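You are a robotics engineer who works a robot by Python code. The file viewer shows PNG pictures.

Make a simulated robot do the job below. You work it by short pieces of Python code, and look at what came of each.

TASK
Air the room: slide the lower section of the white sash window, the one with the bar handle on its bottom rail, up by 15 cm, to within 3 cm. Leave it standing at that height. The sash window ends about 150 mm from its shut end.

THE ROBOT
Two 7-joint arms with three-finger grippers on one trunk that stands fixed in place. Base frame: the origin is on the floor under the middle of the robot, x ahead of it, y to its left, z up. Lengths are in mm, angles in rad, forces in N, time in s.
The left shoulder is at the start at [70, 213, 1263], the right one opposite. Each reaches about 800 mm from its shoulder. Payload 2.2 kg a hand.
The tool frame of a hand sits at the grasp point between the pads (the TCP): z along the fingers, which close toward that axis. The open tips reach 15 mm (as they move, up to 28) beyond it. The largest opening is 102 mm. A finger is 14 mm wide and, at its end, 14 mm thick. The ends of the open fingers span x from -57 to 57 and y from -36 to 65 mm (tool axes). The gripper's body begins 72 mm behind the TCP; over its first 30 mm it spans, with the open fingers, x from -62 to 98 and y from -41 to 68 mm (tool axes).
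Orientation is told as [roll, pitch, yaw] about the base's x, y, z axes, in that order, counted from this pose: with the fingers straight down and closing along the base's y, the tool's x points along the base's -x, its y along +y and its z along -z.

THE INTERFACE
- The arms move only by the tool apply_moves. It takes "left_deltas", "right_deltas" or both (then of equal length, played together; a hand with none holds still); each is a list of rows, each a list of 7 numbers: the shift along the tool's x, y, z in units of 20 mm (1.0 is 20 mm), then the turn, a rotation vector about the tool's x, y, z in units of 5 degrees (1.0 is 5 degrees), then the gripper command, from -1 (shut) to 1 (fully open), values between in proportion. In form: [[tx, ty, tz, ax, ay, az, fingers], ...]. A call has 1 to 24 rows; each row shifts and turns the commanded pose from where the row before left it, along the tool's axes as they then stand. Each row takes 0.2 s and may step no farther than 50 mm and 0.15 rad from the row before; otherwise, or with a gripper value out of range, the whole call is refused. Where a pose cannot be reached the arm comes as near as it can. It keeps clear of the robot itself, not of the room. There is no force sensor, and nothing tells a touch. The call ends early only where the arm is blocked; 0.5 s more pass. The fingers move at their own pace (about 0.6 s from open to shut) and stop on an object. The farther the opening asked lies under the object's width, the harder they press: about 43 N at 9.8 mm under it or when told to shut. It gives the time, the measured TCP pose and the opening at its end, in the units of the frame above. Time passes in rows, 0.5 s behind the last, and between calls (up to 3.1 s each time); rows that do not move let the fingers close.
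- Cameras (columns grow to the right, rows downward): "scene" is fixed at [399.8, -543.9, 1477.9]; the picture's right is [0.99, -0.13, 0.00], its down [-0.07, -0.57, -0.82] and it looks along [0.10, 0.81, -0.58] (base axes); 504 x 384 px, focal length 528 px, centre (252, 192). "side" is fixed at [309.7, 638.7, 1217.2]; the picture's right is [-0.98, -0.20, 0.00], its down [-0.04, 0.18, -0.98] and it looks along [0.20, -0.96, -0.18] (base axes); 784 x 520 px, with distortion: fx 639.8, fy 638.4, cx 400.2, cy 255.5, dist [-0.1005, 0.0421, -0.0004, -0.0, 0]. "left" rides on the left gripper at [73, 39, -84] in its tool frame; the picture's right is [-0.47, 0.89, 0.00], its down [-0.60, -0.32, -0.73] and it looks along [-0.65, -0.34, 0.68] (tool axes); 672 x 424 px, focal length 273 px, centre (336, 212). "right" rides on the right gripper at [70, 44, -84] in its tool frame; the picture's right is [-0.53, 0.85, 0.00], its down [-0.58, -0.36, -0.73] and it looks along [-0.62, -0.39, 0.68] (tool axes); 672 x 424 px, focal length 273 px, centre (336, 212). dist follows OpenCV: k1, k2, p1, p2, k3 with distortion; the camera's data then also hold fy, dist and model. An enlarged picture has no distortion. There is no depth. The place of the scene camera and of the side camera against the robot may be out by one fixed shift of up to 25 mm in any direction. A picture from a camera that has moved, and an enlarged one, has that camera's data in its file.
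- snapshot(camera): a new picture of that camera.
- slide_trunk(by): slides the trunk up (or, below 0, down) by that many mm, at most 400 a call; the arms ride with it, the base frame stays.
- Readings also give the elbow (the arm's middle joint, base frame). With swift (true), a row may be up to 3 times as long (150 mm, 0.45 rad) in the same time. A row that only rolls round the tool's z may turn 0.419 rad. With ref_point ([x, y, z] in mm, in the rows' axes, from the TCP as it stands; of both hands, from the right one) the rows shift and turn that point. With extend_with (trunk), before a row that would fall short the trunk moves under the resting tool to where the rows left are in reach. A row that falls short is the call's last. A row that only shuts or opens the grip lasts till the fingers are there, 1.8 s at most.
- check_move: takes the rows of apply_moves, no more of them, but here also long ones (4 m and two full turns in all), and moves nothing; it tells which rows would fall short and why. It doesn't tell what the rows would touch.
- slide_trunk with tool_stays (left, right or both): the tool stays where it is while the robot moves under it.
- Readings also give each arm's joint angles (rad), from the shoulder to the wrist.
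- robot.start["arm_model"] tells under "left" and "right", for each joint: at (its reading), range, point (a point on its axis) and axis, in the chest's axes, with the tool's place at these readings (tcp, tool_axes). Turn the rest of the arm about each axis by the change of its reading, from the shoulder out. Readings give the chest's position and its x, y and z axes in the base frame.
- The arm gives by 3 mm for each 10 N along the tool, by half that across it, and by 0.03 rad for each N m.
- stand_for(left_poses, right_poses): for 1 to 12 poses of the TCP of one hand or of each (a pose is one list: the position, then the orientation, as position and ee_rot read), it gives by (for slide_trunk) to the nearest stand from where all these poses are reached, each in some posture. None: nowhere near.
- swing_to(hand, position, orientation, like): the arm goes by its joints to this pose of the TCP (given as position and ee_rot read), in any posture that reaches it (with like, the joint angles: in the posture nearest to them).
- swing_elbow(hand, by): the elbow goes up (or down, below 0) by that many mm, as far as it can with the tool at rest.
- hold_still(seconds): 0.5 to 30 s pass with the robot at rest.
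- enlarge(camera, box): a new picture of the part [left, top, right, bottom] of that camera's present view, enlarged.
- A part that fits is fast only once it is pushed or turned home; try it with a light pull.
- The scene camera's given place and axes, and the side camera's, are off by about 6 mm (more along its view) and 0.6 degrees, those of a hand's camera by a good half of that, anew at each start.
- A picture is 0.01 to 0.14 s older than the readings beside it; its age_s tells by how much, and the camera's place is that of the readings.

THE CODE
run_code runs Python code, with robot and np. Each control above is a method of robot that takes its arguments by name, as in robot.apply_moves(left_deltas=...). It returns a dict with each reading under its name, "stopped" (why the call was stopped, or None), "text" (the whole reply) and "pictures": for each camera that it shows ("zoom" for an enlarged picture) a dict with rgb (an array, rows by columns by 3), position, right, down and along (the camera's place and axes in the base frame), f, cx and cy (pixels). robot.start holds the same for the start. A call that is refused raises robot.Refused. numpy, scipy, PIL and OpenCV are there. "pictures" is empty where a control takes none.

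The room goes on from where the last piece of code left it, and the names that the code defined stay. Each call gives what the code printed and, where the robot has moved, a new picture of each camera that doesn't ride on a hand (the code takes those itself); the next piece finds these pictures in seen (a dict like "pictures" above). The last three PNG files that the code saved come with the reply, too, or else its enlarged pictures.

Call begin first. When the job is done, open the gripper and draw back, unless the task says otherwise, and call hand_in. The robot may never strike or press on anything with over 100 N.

Request:
begin()

```text
The code runs in /workdir/runs/start0.
time_s: 0.0
left_position: [440.0, 183.6, 1237.6]
left_ee_rot: [0.0, 0.0, 0.003]
left_grip_width: 99.8
left_joint angles: [1.981, 0.763, -1.487, 1.751, 1.941, -1.868, 1.058]
left_elbow: [288.2, 401.3, 1358.8]
right_position: [436.8, -189.0, 1255.9]
right_ee_rot: [0.001, -0.001, -0.002]
right_grip_width: 99.4
right_joint angles: [1.948, 0.749, -1.388, 1.717, -1.21, 1.951, -2.075]
right_elbow: [291.6, -397.3, 1355.9]
trunk travel left (down, up): [-800.0, 140.0]
chest position: [-0.2, -0.1, 1262.1]
chest axes: [[1.0, -0.0002, 0.0], [0.0002, 1.0, 0.0], [0.0, 0.0, 1.0]]
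at 0 s; pictures: scene, side
```

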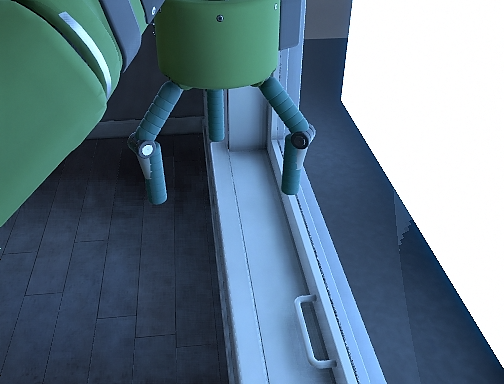

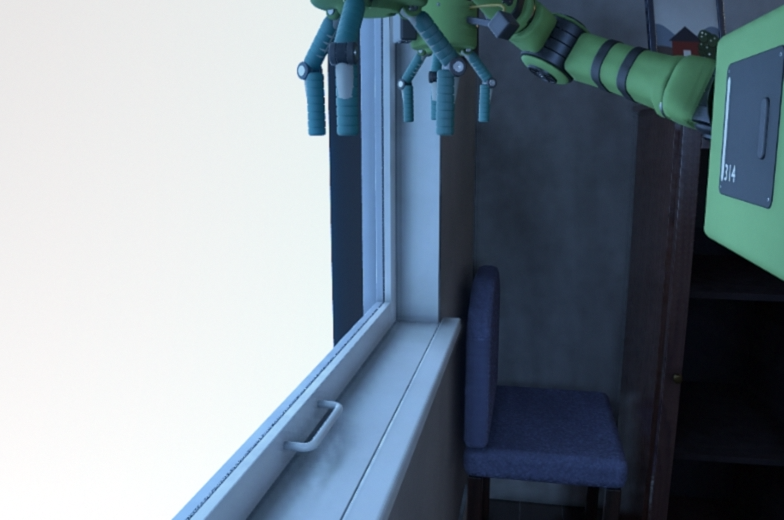

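```python
from PIL import Image
import json
def save(p,name,scale=1):
    im=Image.fromarray(np.asarray(p['rgb']).astype('uint8'))
    if scale!=1: im=im.resize((int(im.width*scale),int(im.height*scale)),Image.LANCZOS)
    im.save(name)
print({k:(v if k not in('pictures',) else list(v)) for k,v in robot.start.items()})
l=robot.snapshot(camera='left'); r=robot.snapshot(camera='right')
print(l['text'])
for n,s in (('left',l),('right',r)):
    p=s['pictures'][n]; print({k:v for k,v in p.items() if k!='rgb'}); save(p,n+'.png',1.5)
for n in ('scene','side'):
    print({k:v for k,v in robot.start['pictures'][n].items() if k!='rgb'})
```

```text
{'stopped': None, 'text': 'time_s: 0.0\nleft_position: [440.0, 183.6, 1237.6]\nleft_ee_rot: [0.0, 0.0, 0.003]\nleft_grip_width: 99.8\nleft_joint angles: [1.981, 0.763, -1.487, 1.751, 1.941, -1.868, 1.058]\nleft_elbow: [288.2, 401.3, 1358.8]\nright_position: [436.8, -189.0, 1255.9]\nright_ee_rot: [0.001, -0.001, -0.002]\nright_grip_width: 99.4\nright_joint angles: [1.948, 0.749, -1.388, 1.717, -1.21, 1.951, -2.075]\nright_elbow: [291.6, -397.3, 1355.9]\ntrunk travel left (down, up): [-800.0, 140.0]\nchest position: [-0.2, -0.1, 1262.1]\nchest axes: [[1.0, -0.0002, 0.0], [0.0002, 1.0, 0.0], [0.0, 0.0, 1.0]]', 'time_s': 0.0, 'left_position': [440.0, 183.6, 1237.6], 'left_ee_rot': [0.0, 0.0, 0.003], 'left_grip_width': 99.8, 'left_joint angles': [1.981, 0.763, -1.487, 1.751, 1.941, -1.868, 1.058], 'left_elbow': [288.2, 401.3, 1358.8], 'right_position': [436.8, -189.0, 1255.9], 'right_ee_rot': [0.001, -0.001, -0.002], 'right_grip_width': 99.4, 'right_joint angles': [1.948, 0.749, -1.388, 1.717, -1.21, 1.951, -2.075], 'right_elbow': [291.6, -397.3, 1355.9], 'trunk travel left (down, up)': [-800.0, 140.0], 'chest position': [-0.2, -0.1, 1262.1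], 'chest axes': [[1.0, -0.0002, 0.0], [0.0002, 1.0, 0.0], [0.0, 0.0, 1.0]], 'pictures': ['scene', 'right', 'left', 'side'], 'arm_model': {'left': {'at': [1.98008, 0.76201, -1.48737, 1.75004, 1.94116, -1.86768, 1.05854], 'range': [[-1.15192, 2.96706], [-0.40143, 2.56563], [-2.56563, 2.56563], [0.03491, 2.51327], [-2.86234, 2.86234], [-2.00713, 2.00713], [-3.00197, 3.00197]], 'point': [[70.0, 146.2, 0.0], [70.0, 213.3, 0.0], [130.1, 275.7, 26.1], [287.4, 400.8, 96.9], [351.1, 342.4, 133.0], [440.1, 184.8, 188.5], [440.1, 184.8, 133.5]], 'axis': [[0.0, -1.0, 0.0], [-0.398, 0.0, 0.9174], [-0.6637, -0.6903, -0.2879], [0.4494, -0.0603, -0.8913], [-0.47, 0.8325, -0.2934], [-0.8708, -0.4916, 0.0003], [-0.0001, 0.0008, 1.0]], 'slides': [False, False, False, False, False, False, False], 'tcp': [440.1, 184.6, -25.0], 'tool_axes': [[-1.0, -0.0016, -0.0001], [-0.0016, 1.0, -0.0008], [0.0001, -0.0008, -1.0]]}, 'right': {'at': [1.94866, 0.74892, -1.38701, 1.71758, -1.20934, 1.9511, -2.07537], 'range': [[-1.15192, 2.96706], [-0.40143, 2.56563], [-2.56563, 2.56563], [0.03491, 2.51327], [-2.86234, 2.86234], [-2.00713, 2.00713], [-3.00197, 3.00197]], 'point': [[70.0, -146.2, 0.0], [70.0, -213.3, 0.0], [131.6, -274.9, 24.4], [291.3, -397.9, 93.5], [353.0, -341.9, 136.1], [438.0, -188.2, 206.7], [438.0, -188.1, 151.7]], 'axis': [[0.0, -1.0, 0.0], [0.3689, 0.0, -0.9295], [0.6808, -0.6808, 0.2702], [-0.4783, -0.1338, 0.8679], [0.4492, 0.812, 0.3728], [-0.875, 0.4841, -0.0001], [0.0009, 0.0015, -1.0]], 'slides': [False, False, False, False, False, False, False], 'tcp': [438.2, -187.9, -6.8], 'tool_axes': [[-1.0, 0.0007, -0.0009], [0.0007, 1.0, 0.0015], [0.0009, 0.0015, -1.0]]}}}
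taken
{'position': array([ 367.2,  223.5, 1321.2]), 'right': array([4.638e-01, 8.860e-01, 7.000e-04]), 'down': array([ 0.6031, -0.3163,  0.7323]), 'along': array([ 0.6491, -0.3392, -0.6809]), 'f': 272.6, 'cx': 336.0, 'cy': 212.0, 'age_s': 0.02}
{'position': array([ 366.7, -143.3, 1340.5]), 'right': array([0.5356, 0.8445, 0.0018]), 'down': array([ 0.5749, -0.3662,  0.7317]), 'along': array([ 0.6185, -0.3908, -0.6817]), 'f': 272.6, 'cx': 336.0, 'cy': 212.0, 'age_s': 0.032}
{'position': array([ 399.8, -543.9, 1477.9]), 'right': array([ 0.992 , -0.1261,  0.    ]), 'down': array([-0.0727, -0.5721, -0.8169]), 'along': array([ 0.103 ,  0.8104, -0.5767]), 'f': 527.5, 'cx': 252.0, 'cy': 192.0, 'age_s': 0.112}
{'position': array([ 309.7,  638.7, 1217.2]), 'right': array([-0.9797, -0.2005,  0.    ]), 'down': array([-0.0369,  0.1801, -0.983 ]), 'along': array([ 0.1971, -0.963 , -0.1838]), 'f': 639.8, 'cx': 400.2, 'cy': 255.5, 'fy': 638.4, 'dist': array([-0.1005,  0.0421, -0.0004, -0.    ,  0.    ]), 'model': 'radial', 'age_s': 0.108}
at 0 s; pictures: left.png, right.png
```

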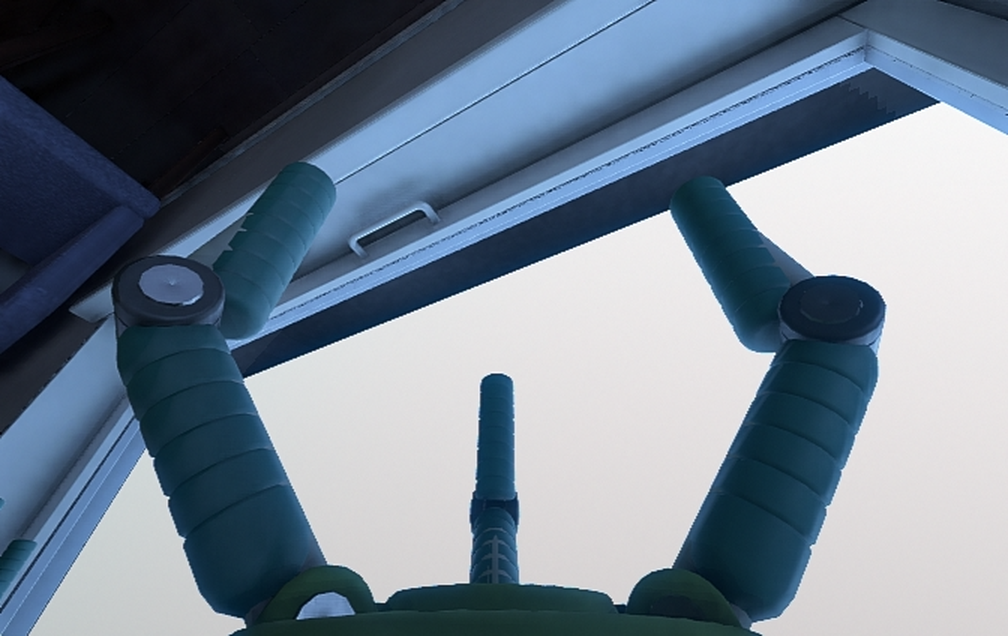

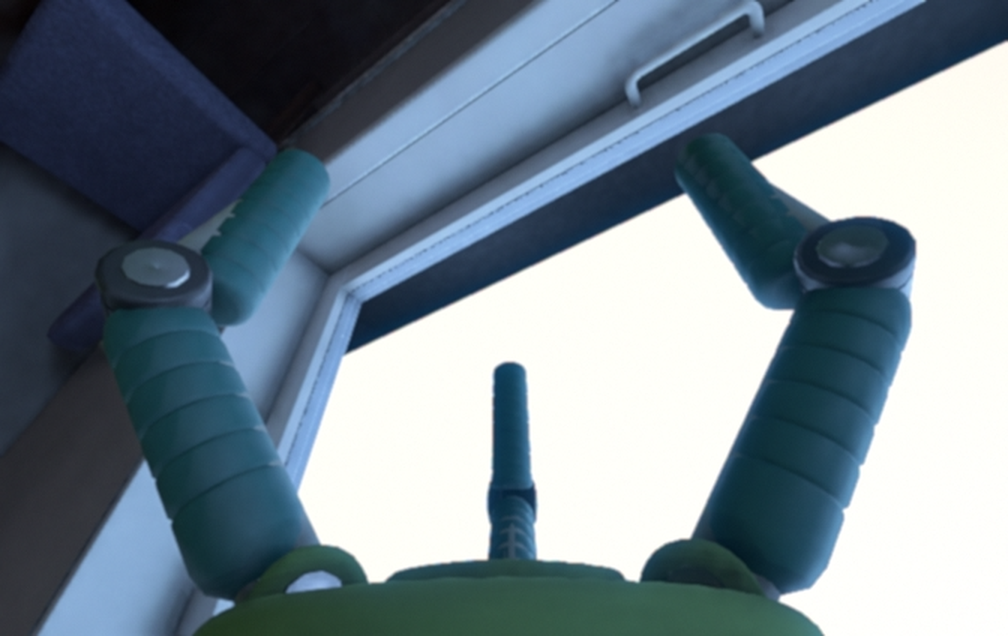

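```python
Z={}
def zoom(cam,box,name=None):
    e=robot.enlarge(camera=cam,box=box); p=e['pictures']['zoom']
    if name: save(p,name)
    print(cam,p['rgb'].shape,{k:v for k,v in p.items() if k!='rgb'})
    return p
Z['scene']=zoom('scene',[260,274,390,384],'z1.png')
Z['side']=zoom('side',[255,375,385,480],'z2.png')
Z['left']=zoom('left',[210,110,320,195],'z3.png')
```

```text
scene (384, 504, 3) {'position': array([ 399.8, -543.9, 1477.9]), 'right': array([ 0.992 , -0.1261,  0.    ]), 'down': array([-0.0727, -0.5721, -0.8169]), 'along': array([ 0.103 ,  0.8104, -0.5767]), 'f': 1841.5, 'cx': -2.8, 'cy': -286.3, 'age_s': 0.112}
side (521, 784, 3) {'position': array([ 309.7,  638.7, 1217.2]), 'right': array([-0.9797, -0.2005,  0.    ]), 'down': array([-0.0369,  0.1801, -0.983 ]), 'along': array([ 0.1971, -0.963 , -0.1838]), 'f': 3062.1, 'cx': 782.0, 'cy': -575.5, 'age_s': 0.108}
left (424, 672, 3) {'position': array([ 367.2,  223.5, 1321.2]), 'right': array([4.638e-01, 8.860e-01, 7.000e-04]), 'down': array([ 0.6031, -0.3163,  0.7323]), 'along': array([ 0.6491, -0.3392, -0.6809]), 'f': 1359.6, 'cx': 690.2, 'cy': 508.8, 'age_s': 0.02}
at 0 s; pictures: z1.png, z2.png, z3.png
```

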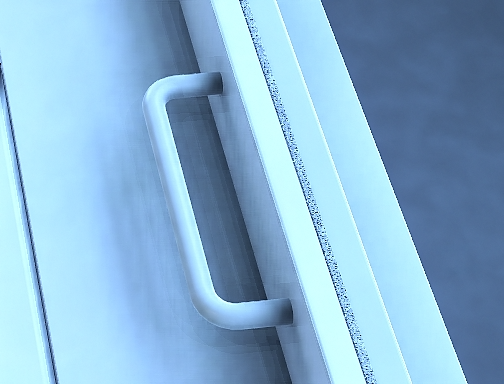

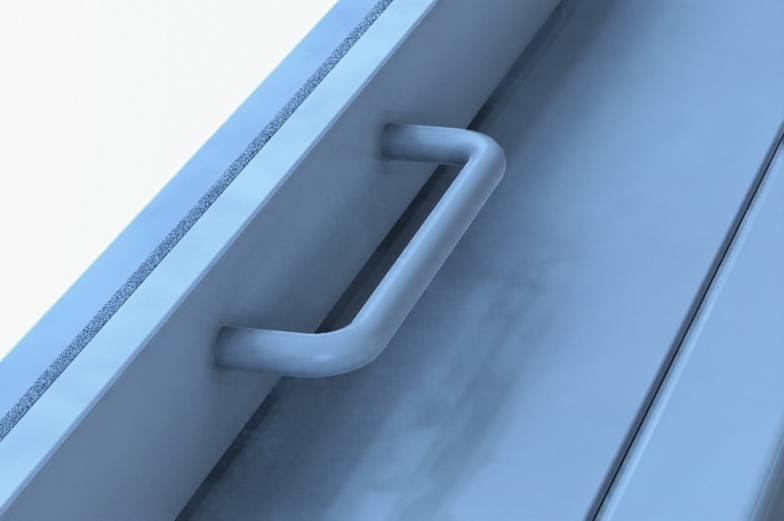

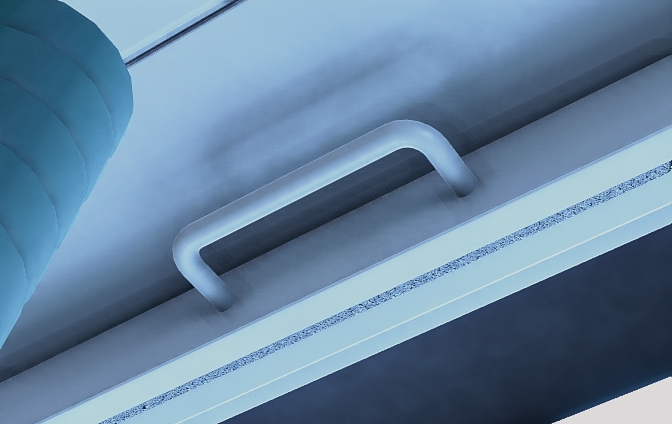

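```python
Z['right']=zoom('right',[405,0,525,80],'z1.png')
def ray(p,u,v):
    d=np.array(p['along'])+np.array(p['right'])*(u-p['cx'])/p['f']+np.array(p['down'])*(v-p['cy'])/p.get('fy',p['f'])
    return np.array(p['position'],float),d/np.linalg.norm(d)
def tri(obs):
    A=np.zeros((3,3));b=np.zeros(3);rs=[ray(*o) for o in obs]
    for o,d in rs:
        M=np.eye(3)-np.outer(d,d);A+=M;b+=M@o
    x=np.linalg.solve(A,b)
    return x.round(1),[round(float(np.linalg.norm(np.cross(x-o,d))),1) for o,d in rs]
def proj(p,X):
    d=np.array(X,float)-p['position'];z=d@p['along']
    return np.array([p['cx']+p['f']*(d@p['right'])/z,p['cy']+p.get('fy',p['f'])*(d@p['down'])/z])
print('foot +y',tri([(Z['scene'],220,83),(Z['side'],222,347),(Z['left'],467,187)]))
print('foot -y',tri([(Z['scene'],290,311),(Z['side'],385,141),(Z['left'],226,301)]))
print('corner +y',tri([(Z['scene'],150,88),(Z['side'],350,358),(Z['left'],415,124)]))
print('corner -y',tri([(Z['scene'],211,317),(Z['side'],497,149),(Z['left'],178,250)]))
```

```text
right (424, 672, 3) {'position': array([ 366.7, -143.3, 1340.5]), 'right': array([0.5356, 0.8445, 0.0018]), 'down': array([ 0.5749, -0.3662,  0.7317]), 'along': array([ 0.6185, -0.3908, -0.6817]), 'f': 1444.6, 'cx': -347.7, 'cy': 1123.6, 'age_s': 0.032}
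foot +y (array([577. ,  12. , 875.6]), [7.4, 5.9, 13.1])
foot -y (array([ 577.6, -107.9,  874.4]), [7.5, 5.3, 12.7])
corner +y (array([545.5,  11.4, 876.3]), [7.4, 6.1, 13.1])
corner -y (array([ 546.9, -107.2,  875.2]), [8.2, 6.4, 14.5])
at 0 s; pictures: z1.png
```

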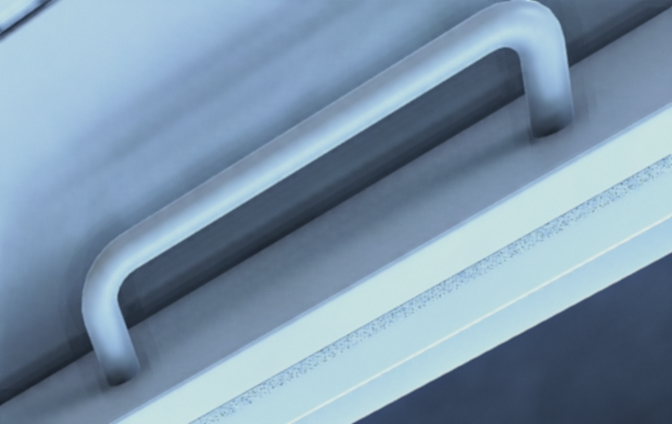

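```python
pts={'foot+':dict(scene=(220,83),side=(222,347),left=(467,187),right=(551,124)),
'foot-':dict(scene=(290,311),side=(385,141),left=(226,301),right=(122,372)),
'cor+':dict(scene=(150,88),side=(350,358),left=(415,124),right=(537,6)),
'cor-':dict(scene=(211,317),side=(497,149),left=(178,250),right=(92,272))}
for k,v in pts.items():
    print(k,tri([(Z[c],*v[c]) for c in('left','right')]),tri([(Z[c],*v[c]) for c in('scene','side')]))
L0=l['pictures']['left'];R0=r['pictures']['right']
def hit(p,u,v,ax,val):
    o,d=ray(p,u,v);return (o+d*(val-o[ax])/d[ax]).round(1)
```

```text
foot+ (array([588.2,   9.7, 874.3]), [3.6, 3.6]) (array([571. ,  12.8, 872.5]), [0.8, 0.8])
foot- (array([ 587.9, -110.4,  873.6]), [3.8, 3.8]) (array([ 571.8, -107.8,  871.7]), [1.1, 1.1])
cor+ (array([556.3,   9.4, 877.1]), [2.9, 2.9]) (array([539.4,  13.1, 873.2]), [0.8, 0.8])
cor- (array([ 557.3, -108.6,  875. ]), [5.0, 5.0]) (array([ 540.1, -107.4,  872.5]), [0.9, 0.9])
at 0 s; pictures: none, as the robot has not moved
```

```python
S=Z['side']
for nm,uv in (('top',(20,490)),('top',(420,22)),('bot',(178,520)),('bot',(555,12))):
    print(nm,hit(S,*uv,0,571.4))
C=Z['scene']
for nm,uv in (('top',(212,8)),('top',(328,380)),('bot',(183,8)),('bot',(291,380))):
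    print(nm,hit(C,*uv,0,571.4))
a=zoom('side',[300,0,520,150],'z1.png')
b=zoom('scene',[180,0,370,160],'z2.png')
c=zoom('side',[300,260,520,400],'z3.png')
```

```text
top [571.4 118.8 895.7]
top [ 571.4 -135.3  895.7]
bot [571.4  42.6 845.6]
bot [ 571.4 -271.6  846.1]
top [571.4  39.7 891.9]
top [ 571.4 -152.9  890.7]
bot [571.4  89.1 844. ]
bot [ 571.4 -117.9  840.9]
side (521, 784, 3) {'position': array([ 309.7,  638.7, 1217.2]), 'right': array([-0.9797, -0.2005,  0.    ]), 'down': array([-0.0369,  0.1801, -0.983 ]), 'along': array([ 0.1971, -0.963 , -0.1838]), 'f': 2151.2, 'cx': 358.1, 'cy': 876.8, 'age_s': 0.108}
scene (384, 504, 3) {'position': array([ 399.8, -543.9, 1477.9]), 'right': array([ 0.992 , -0.1261,  0.    ]), 'down': array([-0.0727, -0.5721, -0.8169]), 'along': array([ 0.103 ,  0.8104, -0.5767]), 'f': 1266.0, 'cx': 196.8, 'cy': 460.8, 'age_s': 0.112}
side (521, 784, 3) {'position': array([ 309.7,  638.7, 1217.2]), 'right': array([-0.9797, -0.2005,  0.    ]), 'down': array([-0.0369,  0.1801, -0.983 ]), 'along': array([ 0.1971, -0.963 , -0.1838]), 'f': 2261.2, 'cx': 356.9, 'cy': -6.0, 'age_s': 0.108}
at 0 s; pictures: z1.png, z2.png, z3.png
```

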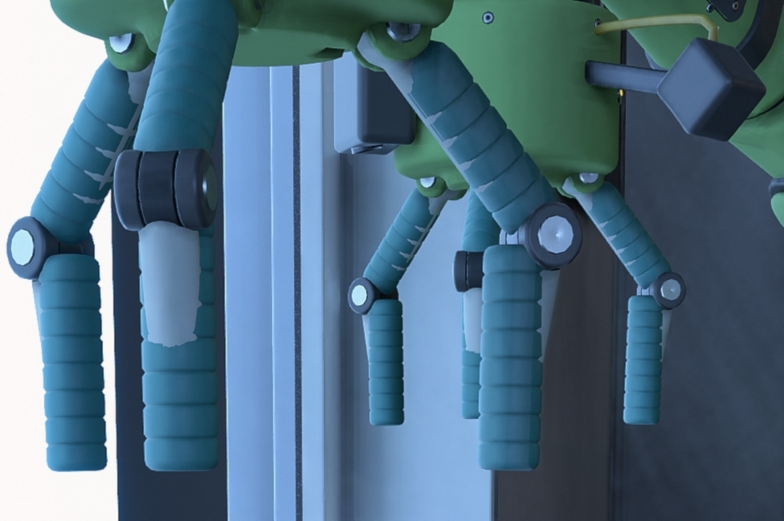

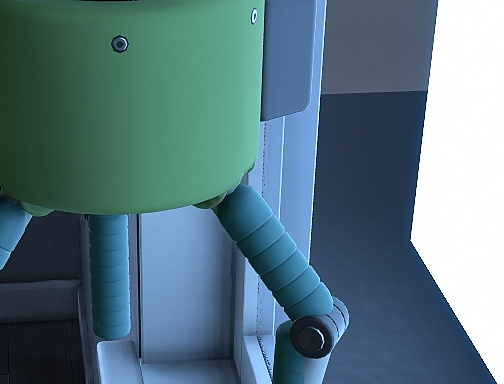

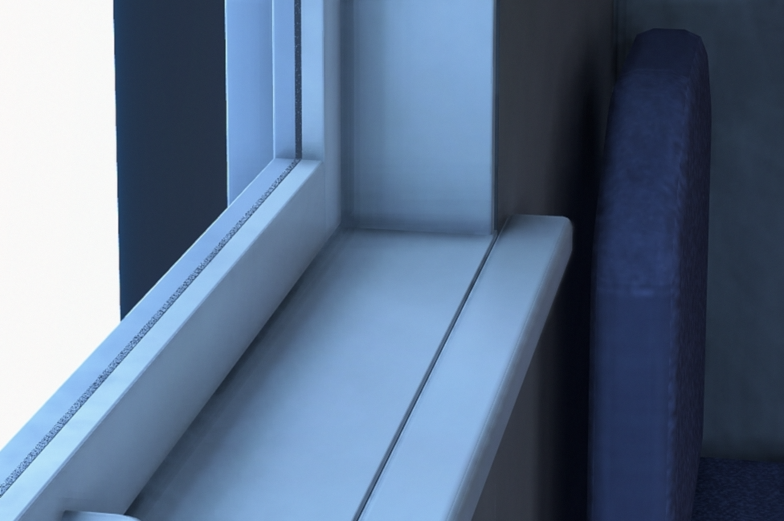

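```python
from scipy.spatial.transform import Rotation as Rot
R00=np.diag([-1.,1,-1])
st=dict(robot.start)
grip={'left':1.0,'right':1.0}
def Rof(rpy): return Rot.from_euler('xyz',rpy).as_matrix()@R00
def rpy(R): return Rot.from_matrix(R@R00.T).as_euler('xyz')
def pose(h): return np.array(st[h+'_position'],float),Rof(st[h+'_ee_rot'])
def rows_to(h,P,R,g=None,step=20,ang=0.1,frm=None):
    p0,R0_=frm if frm else pose(h)
    if R is None: R=R0_
    P=np.array(P,float)
    rv=Rot.from_matrix(R0_.T@R).as_rotvec()
    n=int(max(1,np.ceil(np.linalg.norm(P-p0)/step),np.ceil(np.linalg.norm(rv)/ang)))
    rows=[];Rc=R0_
    for i in range(n):
        d=Rc.T@((P-p0)/n)
        rows.append([*(d/20),*(rv/n/np.radians(5)),grip[h] if g is None else g])
        Rc=Rc@Rot.from_rotvec(rv/n).as_matrix()
    return [[float(x) for x in r_] for r_ in rows]
def upd(res,h=None):
    global st
    st.update({k:v for k,v in res.items() if k!='pictures'})
    for hh in ([h] if h else ['left','right']):
        print(hh,res[hh+'_position'],res[hh+'_ee_rot'],'w',res[hh+'_grip_width'],'j',res[hh+'_joint angles'],'elbow',res[hh+'_elbow'],'chest z',res['chest position'][2],'stopped',res['stopped'])
    return res
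def go(h,P,R=None,g=None,step=20,ang=0.1):
    rows=rows_to(h,P,R,g,step,ang)
    if g is not None: grip[h]=g
    for i in range(0,len(rows),24):
        res=upd(robot.apply_moves(**{h+'_deltas':rows[i:i+24]}),h)
        if res['stopped']: print(res['text']);break
    return res
def chk(h,P,R=None,**k):
    rows=rows_to(h,P,R,**k); print(len(rows),robot.check_move(**{h+'_deltas':rows})['text'])
def snap(c,name=None,scale=1.5):
    p=robot.snapshot(camera=c)['pictures'][c]
    if name: save(p,name,scale)
    return p
chk('left',[440,184,1380],Rof([0,-1.1,0]))
th=np.radians(25)
def Rg(th): return np.array([[0,1,0],[np.sin(th),0,np.cos(th)],[np.cos(th),0,-np.sin(th)]]).T
print(rpy(Rg(th)))
for h in('left','right'):
    print(h,robot.stand_for(**{h+'_poses':[[556,-50,875,*rpy(Rg(th))],[556,-50,1025,*rpy(Rg(th))],[470,-50,915,*rpy(Rg(th))]]})['text'])
```

```text
12 every row is in reach
[ 1.13446401  0.         -1.57079633]
left by: -100.0
right by: 0.0
at 0 s; pictures: scene, side
```

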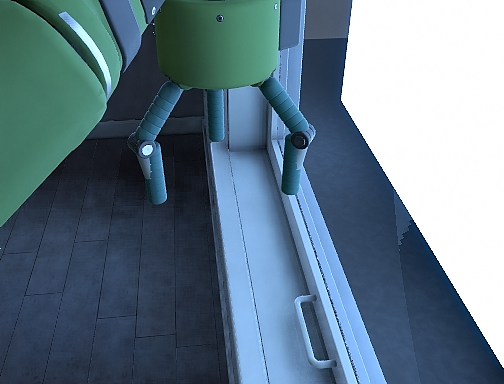

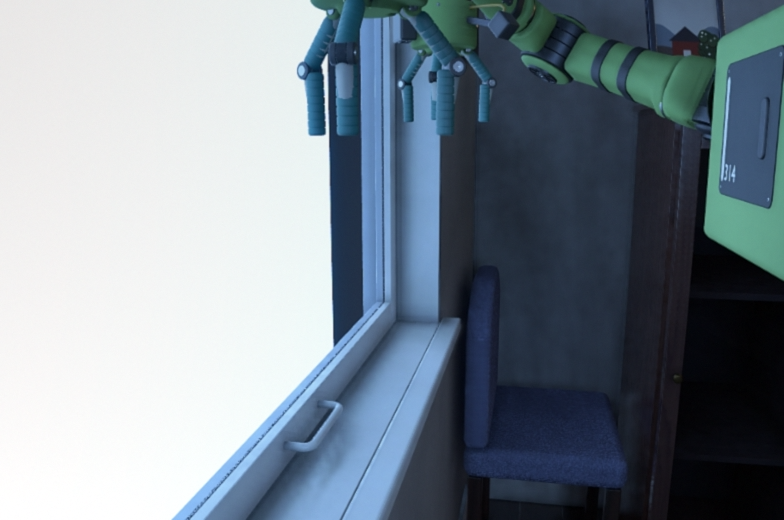

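```python
go('left',[440,184,1380],Rof([0,-1.1,0]))
L1=snap('left','left.png')
print({k:v for k,v in L1.items() if k!='rgb'})
```

```text
left [440.1, 183.8, 1379.4] [-0.009, -1.101, 0.008] w 99.8 j [2.299, 0.979, -1.41, 2.332, 1.318, -1.602, 1.335] elbow [208.8, 448.6, 1392.0] chest z 1261.4 stopped None
{'position': array([ 332.5,  222.9, 1351.9]), 'right': array([0.2079, 0.8881, 0.41  ]), 'down': array([-0.3785, -0.3135,  0.8709]), 'along': array([ 0.902 , -0.3363,  0.2709]), 'f': 272.6, 'cx': 336.0, 'cy': 212.0, 'age_s': 0.014}
at 3 s; pictures: scene, side, left.png
```

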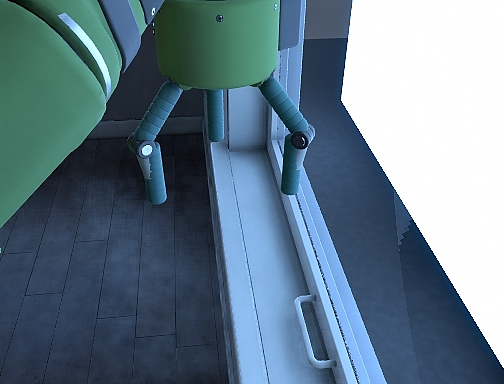

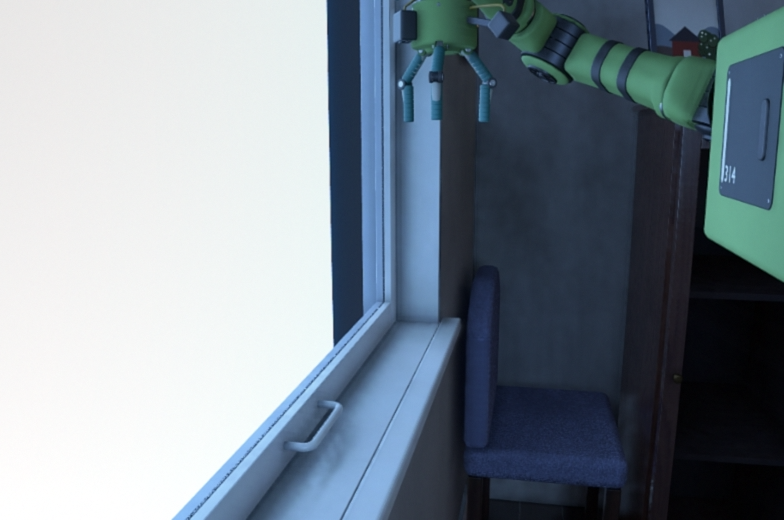

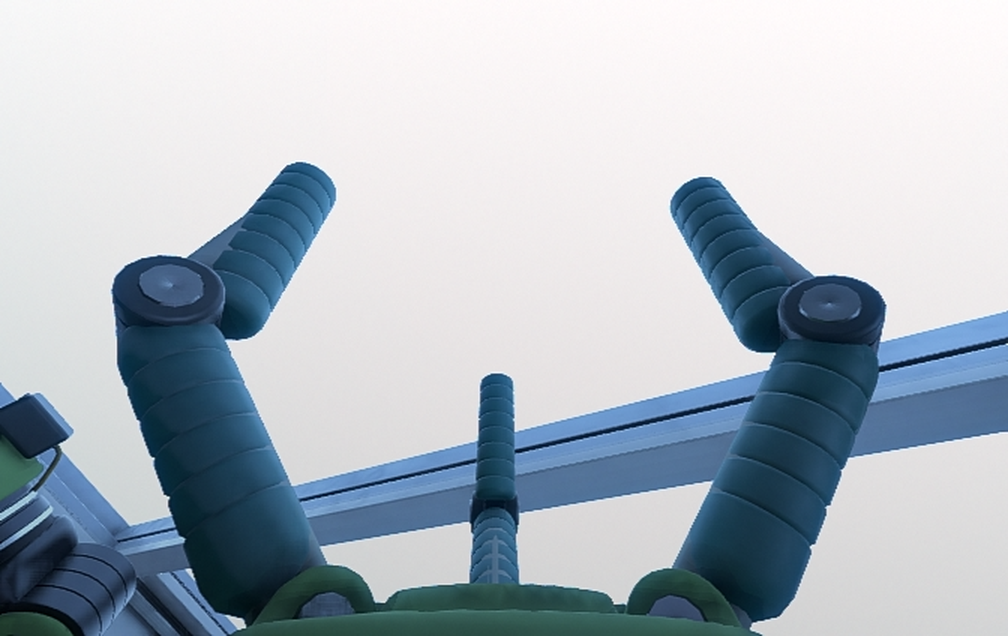

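```python
for uv in ((330,541),(620,494),(950,440),(620,455),(125,555)):
    print(uv,hit(L1,uv[0]/1.5,uv[1]/1.5,0,588))
for y in (-300,-50,200): print(y,proj(L1,[600,y,1660])*1.5, proj(L1,[600,y,1600])*1.5)
a=zoom('left',[170,280,450,400],'z1.png')
```

```text
(330, 541) [ 588.  -149.6 1592.4]
(620, 494) [ 588.   152.7 1595.9]
(950, 440) [ 588.   358.4 1597.9]
(620, 455) [ 588.   164.9 1559.9]
(125, 555) [ 588.  -476.5 1558.2]
-300 [273.2868545 588.3708876] [244.77637748 553.32975467]
-50 [444.67805266 566.00466084] [417.13885169 522.69508161]
200 [702.75711794 532.32583161] [681.16187413 475.7692121 ]
left (424, 672, 3) {'position': array([ 332.5,  222.9, 1351.9]), 'right': array([0.2079, 0.8881, 0.41  ]), 'down': array([-0.3785, -0.3135,  0.8709]), 'along': array([ 0.902 , -0.3363,  0.2709]), 'f': 654.2, 'cx': 398.4, 'cy': -84.8, 'age_s': 0.014}
at 3 s; pictures: z1.png
```

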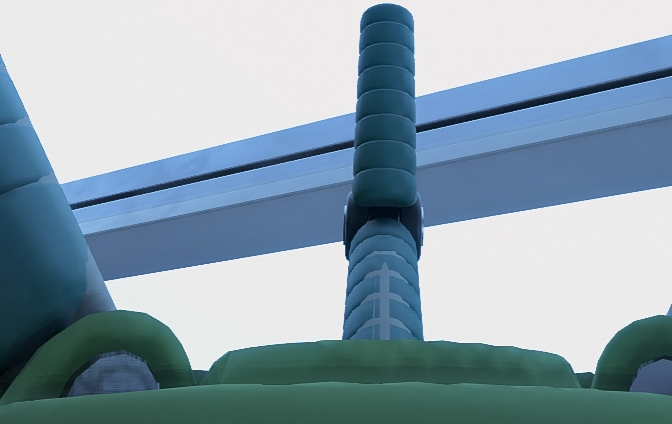

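```python
chk('left',[440,184,1690],Rof([0,-0.95,0]))
go('left',[440,184,1690],Rof([0,-0.95,0]))
L2=snap('left','left.png')
print({k:v for k,v in L2.items() if k!='rgb'})
```

```text
16 left hand would fall short: row 16 (row 16: the arm is stretched; short by 6.0 mm and 0.0 rad; the last pose is in reach with the trunk moved by 50.0 mm; with extend_with the robot looks for a place from which the rows are in reach)
left [437.4, 183.3, 1687.2] [0.01, -0.949, -0.011] w 99.3 j [2.78, 0.042, -1.389, 0.195, 1.433, -1.864, 0.15] elbow [171.6, 198.2, 1550.7] chest z 1263.1 stopped None
{'position': array([ 327.2,  223.1, 1677.8]), 'right': array([0.27  , 0.8834, 0.3833]), 'down': array([-0.2444, -0.3221,  0.9146]), 'along': array([ 0.9313, -0.3406,  0.1288]), 'f': 272.6, 'cx': 336.0, 'cy': 212.0, 'age_s': 0.044}
at 7 s; pictures: scene, side, left.png
```

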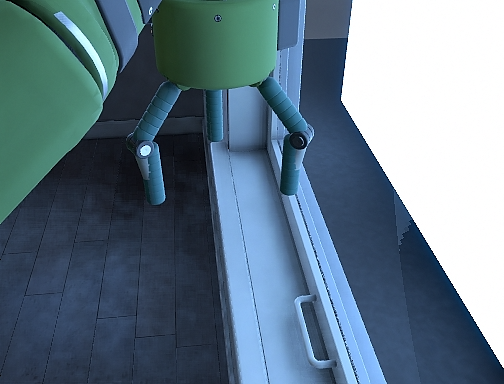

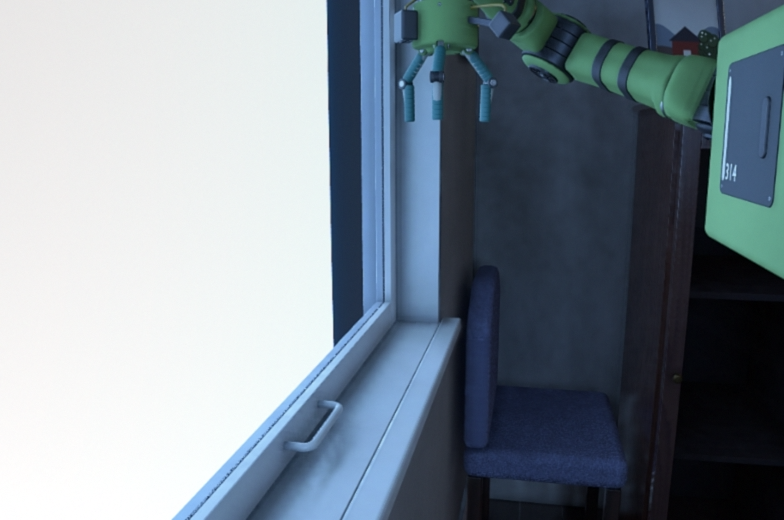

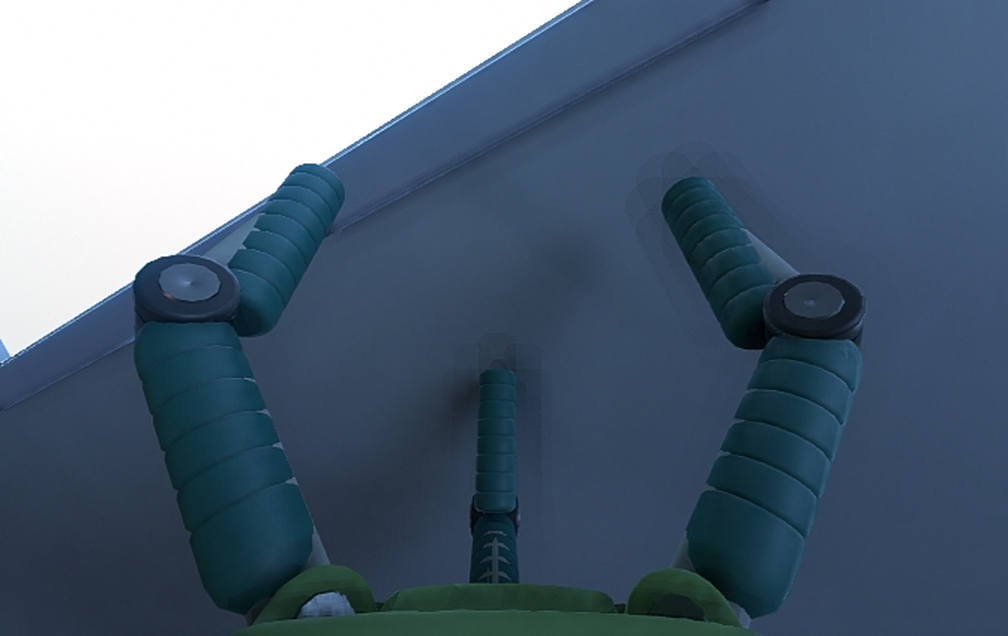

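```python
print(st['chest position'],st['chest axes'],st['right_position'])
p,R=pose('left')
go('left',p+[-50,0,-5],R,step=12)
print(st['chest position'],st['chest axes'],st['right_position'])
L3=snap('left','left.png')
print({k:v for k,v in L3.items() if k!='rgb'})
```

```text
[-2.4, -0.8, 1263.1] [[1.0, 0.0, 0.0012], [0.0, 1.0, 0.0003], [-0.0012, -0.0003, 1.0]] [437.7, -188.3, 1256.4]
left [391.0, 184.4, 1679.8] [0.003, -0.949, 0.0] w 99.9 j [2.791, 0.284, -1.316, 0.723, 1.494, -1.984, 0.454] elbow [164.1, 269.9, 1546.0] chest z 1262.5 stopped None
[0.9, 0.2, 1262.5] [[1.0, 0.0, -0.0002], [0.0, 1.0, 0.0002], [0.0002, -0.0002, 1.0]] [437.9, -187.0, 1255.0]
{'position': array([ 279.5,  223.3, 1669.8]), 'right': array([0.2694, 0.8853, 0.3789]), 'down': array([-0.2422, -0.3186,  0.9164]), 'along': array([ 0.9321, -0.3387,  0.1286]), 'f': 272.6, 'cx': 336.0, 'cy': 212.0, 'age_s': 0.027}
at 9 s; pictures: scene, side, left.png
```

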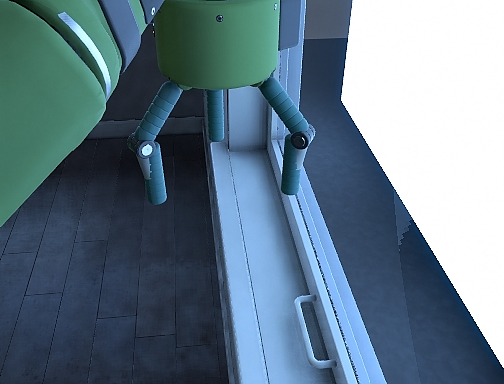

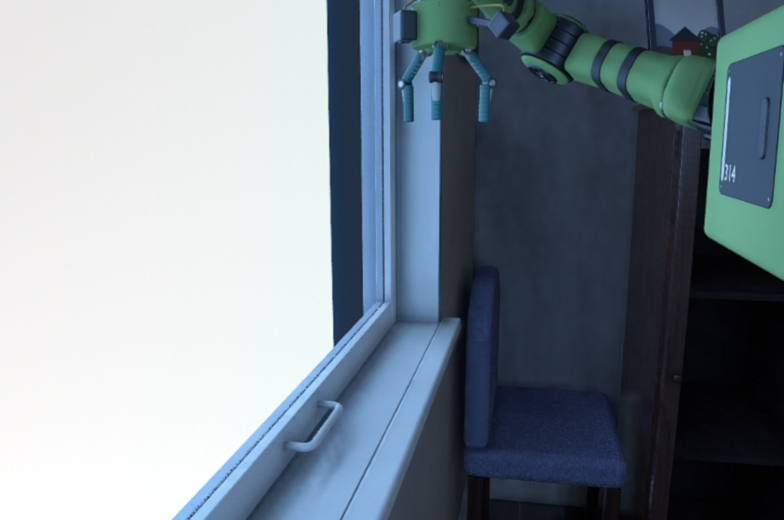

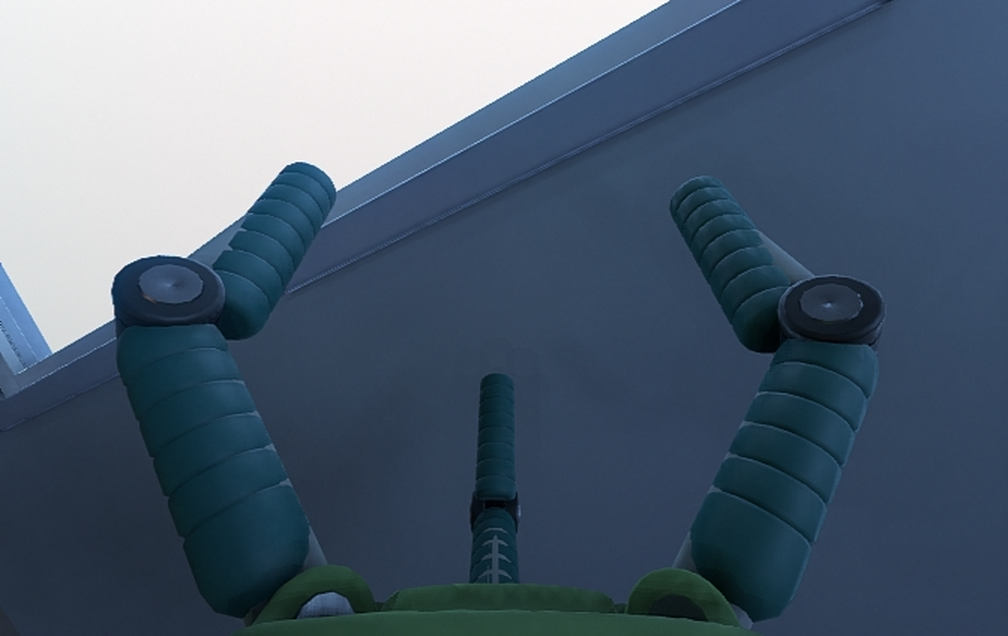

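```python
def line_xz(obs):
    A=[];b=[]
    for p,u,v in obs:
        o,d=ray(p,u/1.5,v/1.5);n=np.array([-d[2],d[0]]);n/=np.linalg.norm(n)
        A.append(n);b.append(n@o[[0,2]])
    return np.linalg.lstsq(np.array(A),np.array(b),rcond=None)[0].round(1)
print('lower',line_xz([(L2,330,162),(L2,590,0),(L3,340,222),(L3,742,0)]))
print('upper',line_xz([(L2,335,232),(L2,768,0),(L3,288,293),(L3,890,2)]))
for uv in ((340,222),(742,0),(288,293),(890,2)): print(hit(L3,uv[0]/1.5,uv[1]/1.5,0,480))
for uv in ((340,188),(668,0)): print(hit(L3,uv[0]/1.5,uv[1]/1.5,0,600))
a=zoom('left',[0,150,160,320],'z1.png')
b=zoom('left',[300,0,600,160],'z2.png')
```

```text
lower [ 471.8 1616.5]
upper [ 488.8 1636.3]
[ 480.    82.4 1615.5]
[ 480.   289.9 1612.7]
[ 480.    27.2 1638. ]
[ 480.   331.8 1637.4]
[ 600.    12.6 1557.9]
[ 600.   292.2 1557.1]
left (424, 672, 3) {'position': array([ 279.5,  223.3, 1669.8]), 'right': array([0.2694, 0.8853, 0.3789]), 'down': array([-0.2422, -0.3186,  0.9164]), 'along': array([ 0.9321, -0.3387,  0.1286]), 'f': 679.8, 'cx': 838.0, 'cy': 154.6, 'age_s': 0.027}
left (424, 672, 3) {'position': array([ 279.5,  223.3, 1669.8]), 'right': array([0.2694, 0.8853, 0.3789]), 'down': array([-0.2422, -0.3186,  0.9164]), 'along': array([ 0.9321, -0.3387,  0.1286]), 'f': 610.5, 'cx': 80.6, 'cy': 474.9, 'age_s': 0.027}
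at 9 s; pictures: z1.png, z2.png
```

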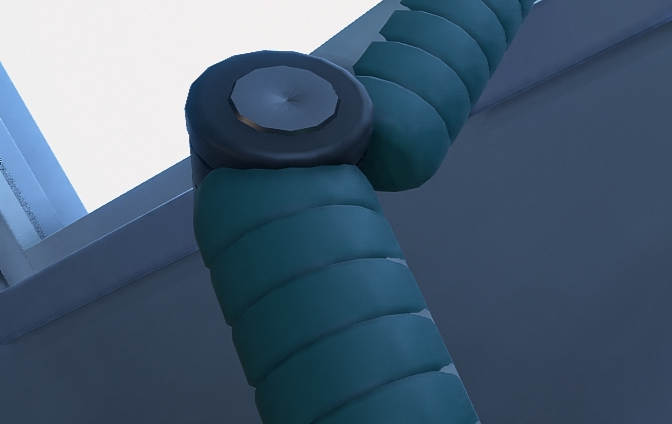

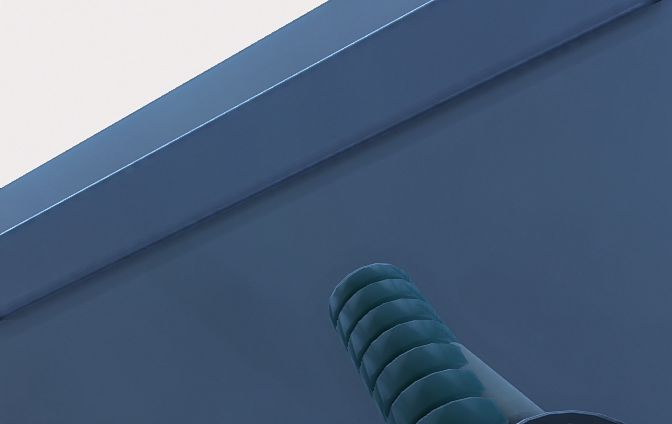

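```python
go('left',[385,184,1600],Rof([0,-0.85,0]),step=15)
L4=snap('left','left.png')
print({k:v for k,v in L4.items() if k!='rgb'})
for y in (-300,-50,200): print(y,proj(L4,[600,y,1600])*1.5)
```

```text
left [385.8, 184.5, 1601.6] [0.001, -0.859, 0.001] w 99.9 j [2.681, 0.529, -1.306, 1.262, 1.669, -2.009, 0.785] elbow [183.6, 342.1, 1513.2] chest z 1263.0 stopped None
{'position': array([ 272.9,  223.5, 1600.6]), 'right': array([0.3026, 0.8856, 0.3523]), 'down': array([-0.1586, -0.3176,  0.9348]), 'along': array([ 0.9398, -0.3388,  0.0444]), 'f': 272.6, 'cx': 336.0, 'cy': 212.0, 'age_s': 0.033}
-300 [196.24129346 414.01548124]
-50 [357.38191662 353.18676101]
200 [605.08592475 259.68136483]
at 10 s; pictures: scene, side, left.png
```

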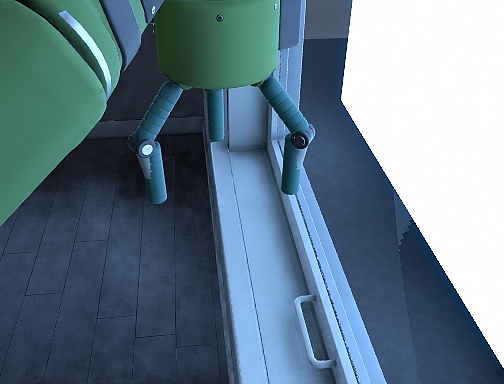

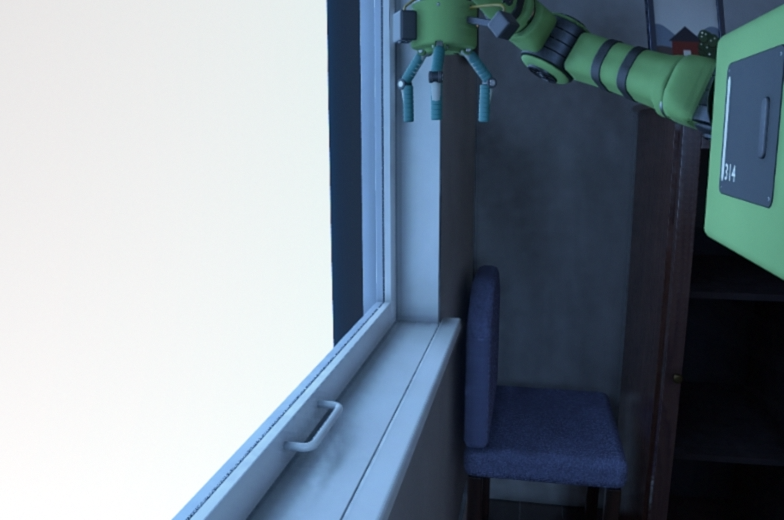

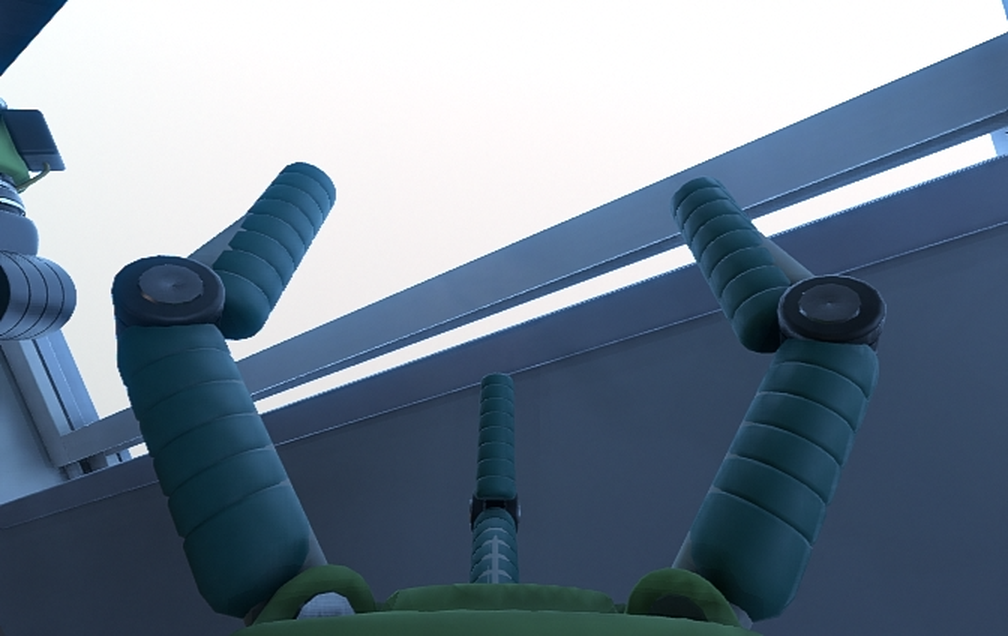

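```python
go('left',[385,200,1400],Rof([0,-0.5,0]))
go('left',[400,230,1237],Rof([0,0,0]))
chk('right',[440,-80,1080],Rg(th))
rows=rows_to('right',[440,-80,1080],Rg(th))
rows+=rows_to('right',[480,-50,920],Rg(th),step=50,frm=(np.array([440,-80,1080.]),Rg(th)))
rows+=rows_to('right',[556,-50,875],Rg(th),step=100,frm=(np.array([480,-50,920.]),Rg(th)))
print(len(rows))
try: print(robot.check_move(right_deltas=rows)['text'])
except Exception as e: print(e)
```

```text
left [379.5, 199.9, 1401.4] [0.004, -0.493, -0.003] w 99.9 j [2.524, 0.855, -1.51, 1.881, 1.997, -1.859, 1.094] elbow [193.1, 421.0, 1445.2] chest z 1262.2 stopped None
left [403.2, 229.2, 1235.7] [-0.005, 0.004, -0.005] w 99.9 j [2.173, 0.942, -1.686, 1.906, 2.035, -1.803, 0.993] elbow [237.8, 440.3, 1370.5] chest z 1261.4 stopped None
19 right hand would fall short: row 13, 14, 15, 16, 17, 18, 19 (row 13: joint 4 at its end (1 is at the shoulder); short by 7.0 mm and 0.07 rad; another posture of the arm reaches the last pose; with extend_with the robot looks for a place from which the rows are in reach)
24
right hand would fall short: row 13, 14, 15, 16, 17, 18, 19, 20, 21, 23, 24 (row 13: joint 4 at its end (1 is at the shoulder); short by 7.0 mm and 0.07 rad; another posture of the arm reaches the last pose; with extend_with the robot looks for a place from which the rows are in reach)
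at 15 s; pictures: scene, side
```

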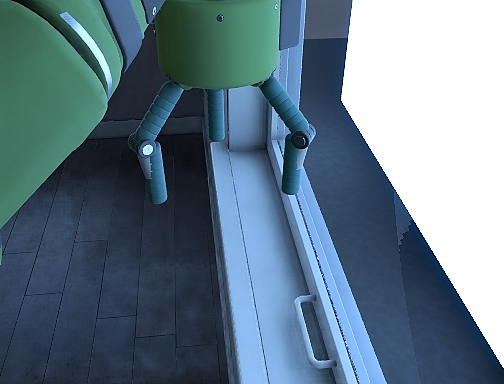

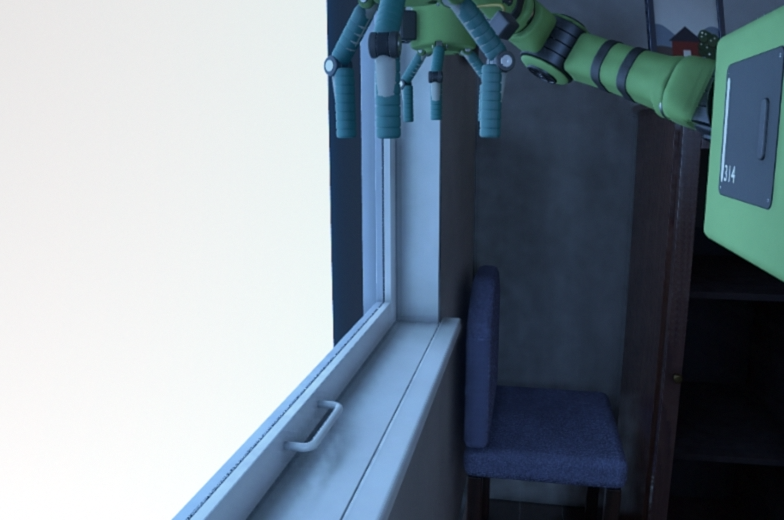

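```python
def chk_path(h,wps):
    frm=pose(h);rows=[]
    for P,R in wps:
        rr=rows_to(h,P,R,step=90,ang=0.4,frm=frm);rows+=rr;frm=(np.array(P,float),R);print(len(rows),end=' ')
    print(robot.check_move(**{h+'_deltas':rows})['text'])
W=[([430,-80,1020],Rof([0,0,-np.pi/2])),([480,-50,940],Rg(th)),([500,-50,901],Rg(th)),([556,-50,875],Rg(th)),([556,-50,1025],Rg(th)),([490,-50,1056],Rg(th))]
chk_path('right',W)
print(st['right_joint angles'])
```

```text
4 7 8 9 11 12 right hand would fall short: row 8, 9, 10 (row 8: joint 3, 5 at its end (1 is at the shoulder); short by 35.0 mm and 0.017 rad; another posture of the arm reaches the last pose; with extend_with the robot looks for a place from which the rows are in reach)
[1.95, 0.749, -1.386, 1.716, -1.21, 1.953, -2.075]
at 15 s; pictures: scene, side
```

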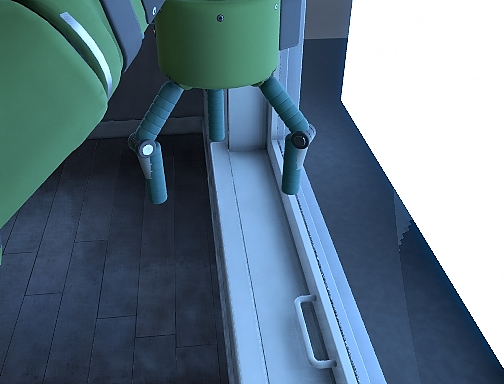

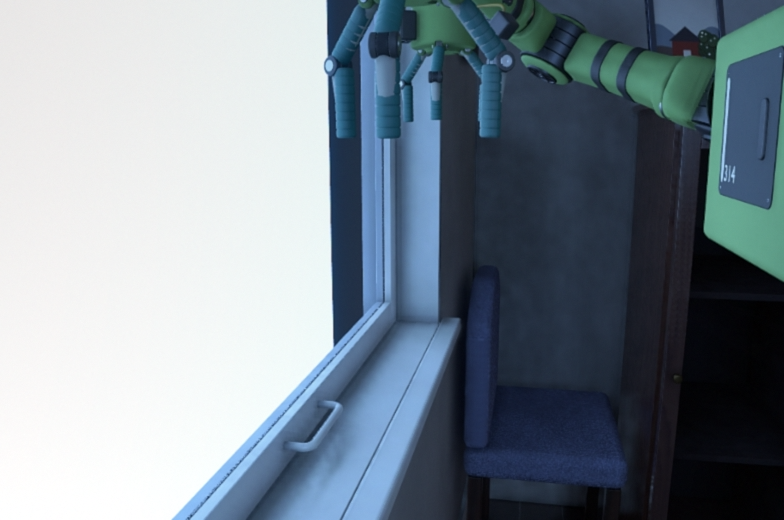

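```python
from scipy.optimize import least_squares
AM=robot.start['arm_model']
def fk(h,q,cz=1262.):
    m=AM[h];R=np.eye(3);t=np.zeros(3);P=[]
    for i in range(7):
        a=np.array(m['axis'][i]);a/=np.linalg.norm(a);p=np.array(m['point'][i])
        P.append(R@p+t+[0,0,cz])
        Ri=Rot.from_rotvec(a*(q[i]-m['at'][i])).as_matrix()
        t=R@(p-Ri@p)+t;R=R@Ri
    return R@np.array(m['tcp'])+t+[0,0,cz],R@np.array(m['tool_axes']).T,P
def ik(h,P,R,q0,cz=1262.,w=0.0):
    rg=np.array(AM[h]['range']);mid=rg.mean(1);hw=(rg[:,1]-rg[:,0])/2
    def f(q):
        p,Rq,_=fk(h,q,cz)
        return np.r_[p-P,300*Rot.from_matrix(R.T@Rq).as_rotvec(),w*((q-mid)/hw)**3,0.05*(q-q0)]
    s=least_squares(f,np.clip(q0,rg[:,0]+1e-3,rg[:,1]-1e-3),bounds=(rg[:,0],rg[:,1]))
    return s.x,np.linalg.norm(s.fun[:6]),np.minimum(s.x-rg[:,0],rg[:,1]-s.x).min()
rng=np.random.default_rng(0)
rg=np.array(AM['right']['range'])
for cz in (1262,1162):
  seen_=[]
  for i in range(25):
    q,e,mg=ik('right',np.array([556,-50,875.]),Rg(th),rng.uniform(rg[:,0],rg[:,1]),cz,w=3)
    if e<1 and not any(np.abs(q-s).max()<0.2 for s in seen_):
        seen_.append(q);print(cz,q.round(2),round(mg,2),fk('right',q,cz)[2][3].round())
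q=np.array(st['right_joint angles'])
frm=pose('right')
for P,R in W:
    for s in np.linspace(0,1,6)[1:]:
        Pi=frm[0]+(np.array(P)-frm[0])*s;Ri=frm[1]@Rot.from_rotvec(Rot.from_matrix(frm[1].T@R).as_rotvec()*s).as_matrix()
        q,e,mg=ik('right',Pi,Ri,q)
    frm=(np.array(P,float),R);print(P,q.round(2),round(e,1),round(mg,2),fk('right',q)[2][3].round())
```

```text
1262 [ 0.2   0.13 -0.74  1.59  2.47  0.89 -0.52] 0.4 [ 152. -234.  971.]
1262 [ 0.09 -0.02 -0.53  1.59 -0.72 -0.75  2.41] 0.38 [ 122. -192.  964.]
1262 [ 1.13  0.3  -2.05  1.59 -0.15 -1.33 -2.64] 0.36 [ 331. -279. 1123.]
1162 [ 0.2   0.04 -0.61  1.88 -0.52 -1.09  2.25] 0.44 [ 153. -209.  871.]
1162 [ 1.71  0.11 -2.45  1.88 -2.86  1.37  0.87] 0.0 [ 372. -229. 1180.]
1162 [ 0.23  0.09 -0.66  1.88  2.64  1.12 -0.83] 0.23 [ 162. -222.  873.]
[430, -80, 1020] [ 1.6   0.54 -1.7   1.9  -1.58  1.46 -0.21] 0.0 0.55 [ 343. -344. 1266.]
[480, -50, 940] [ 1.63 -0.02 -2.56  2.02 -2.86  1.61  1.07] 0.0 0.0 [ 372. -191. 1256.]
[500, -50, 901] [ 1.54 -0.04 -2.57  1.85 -2.86  1.52  1.03] 12.3 0.0 [ 370. -186. 1228.]
[556, -50, 875] [ 1.48 -0.04 -2.57  1.58 -2.86  1.31  0.96] 18.3 0.0 [ 367. -186. 1210.]
[556, -50, 1025] [ 1.9   0.08 -2.48  1.98 -2.74  1.33  0.91] 0.0 0.09 [ 363. -220. 1338.]
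[490, -50, 1056] [ 1.98  0.08 -2.41  2.25 -2.66  1.53  0.97] 0.0 0.15 [ 356. -217. 1362.]
at 15 s; pictures: none, as the robot has not moved
```

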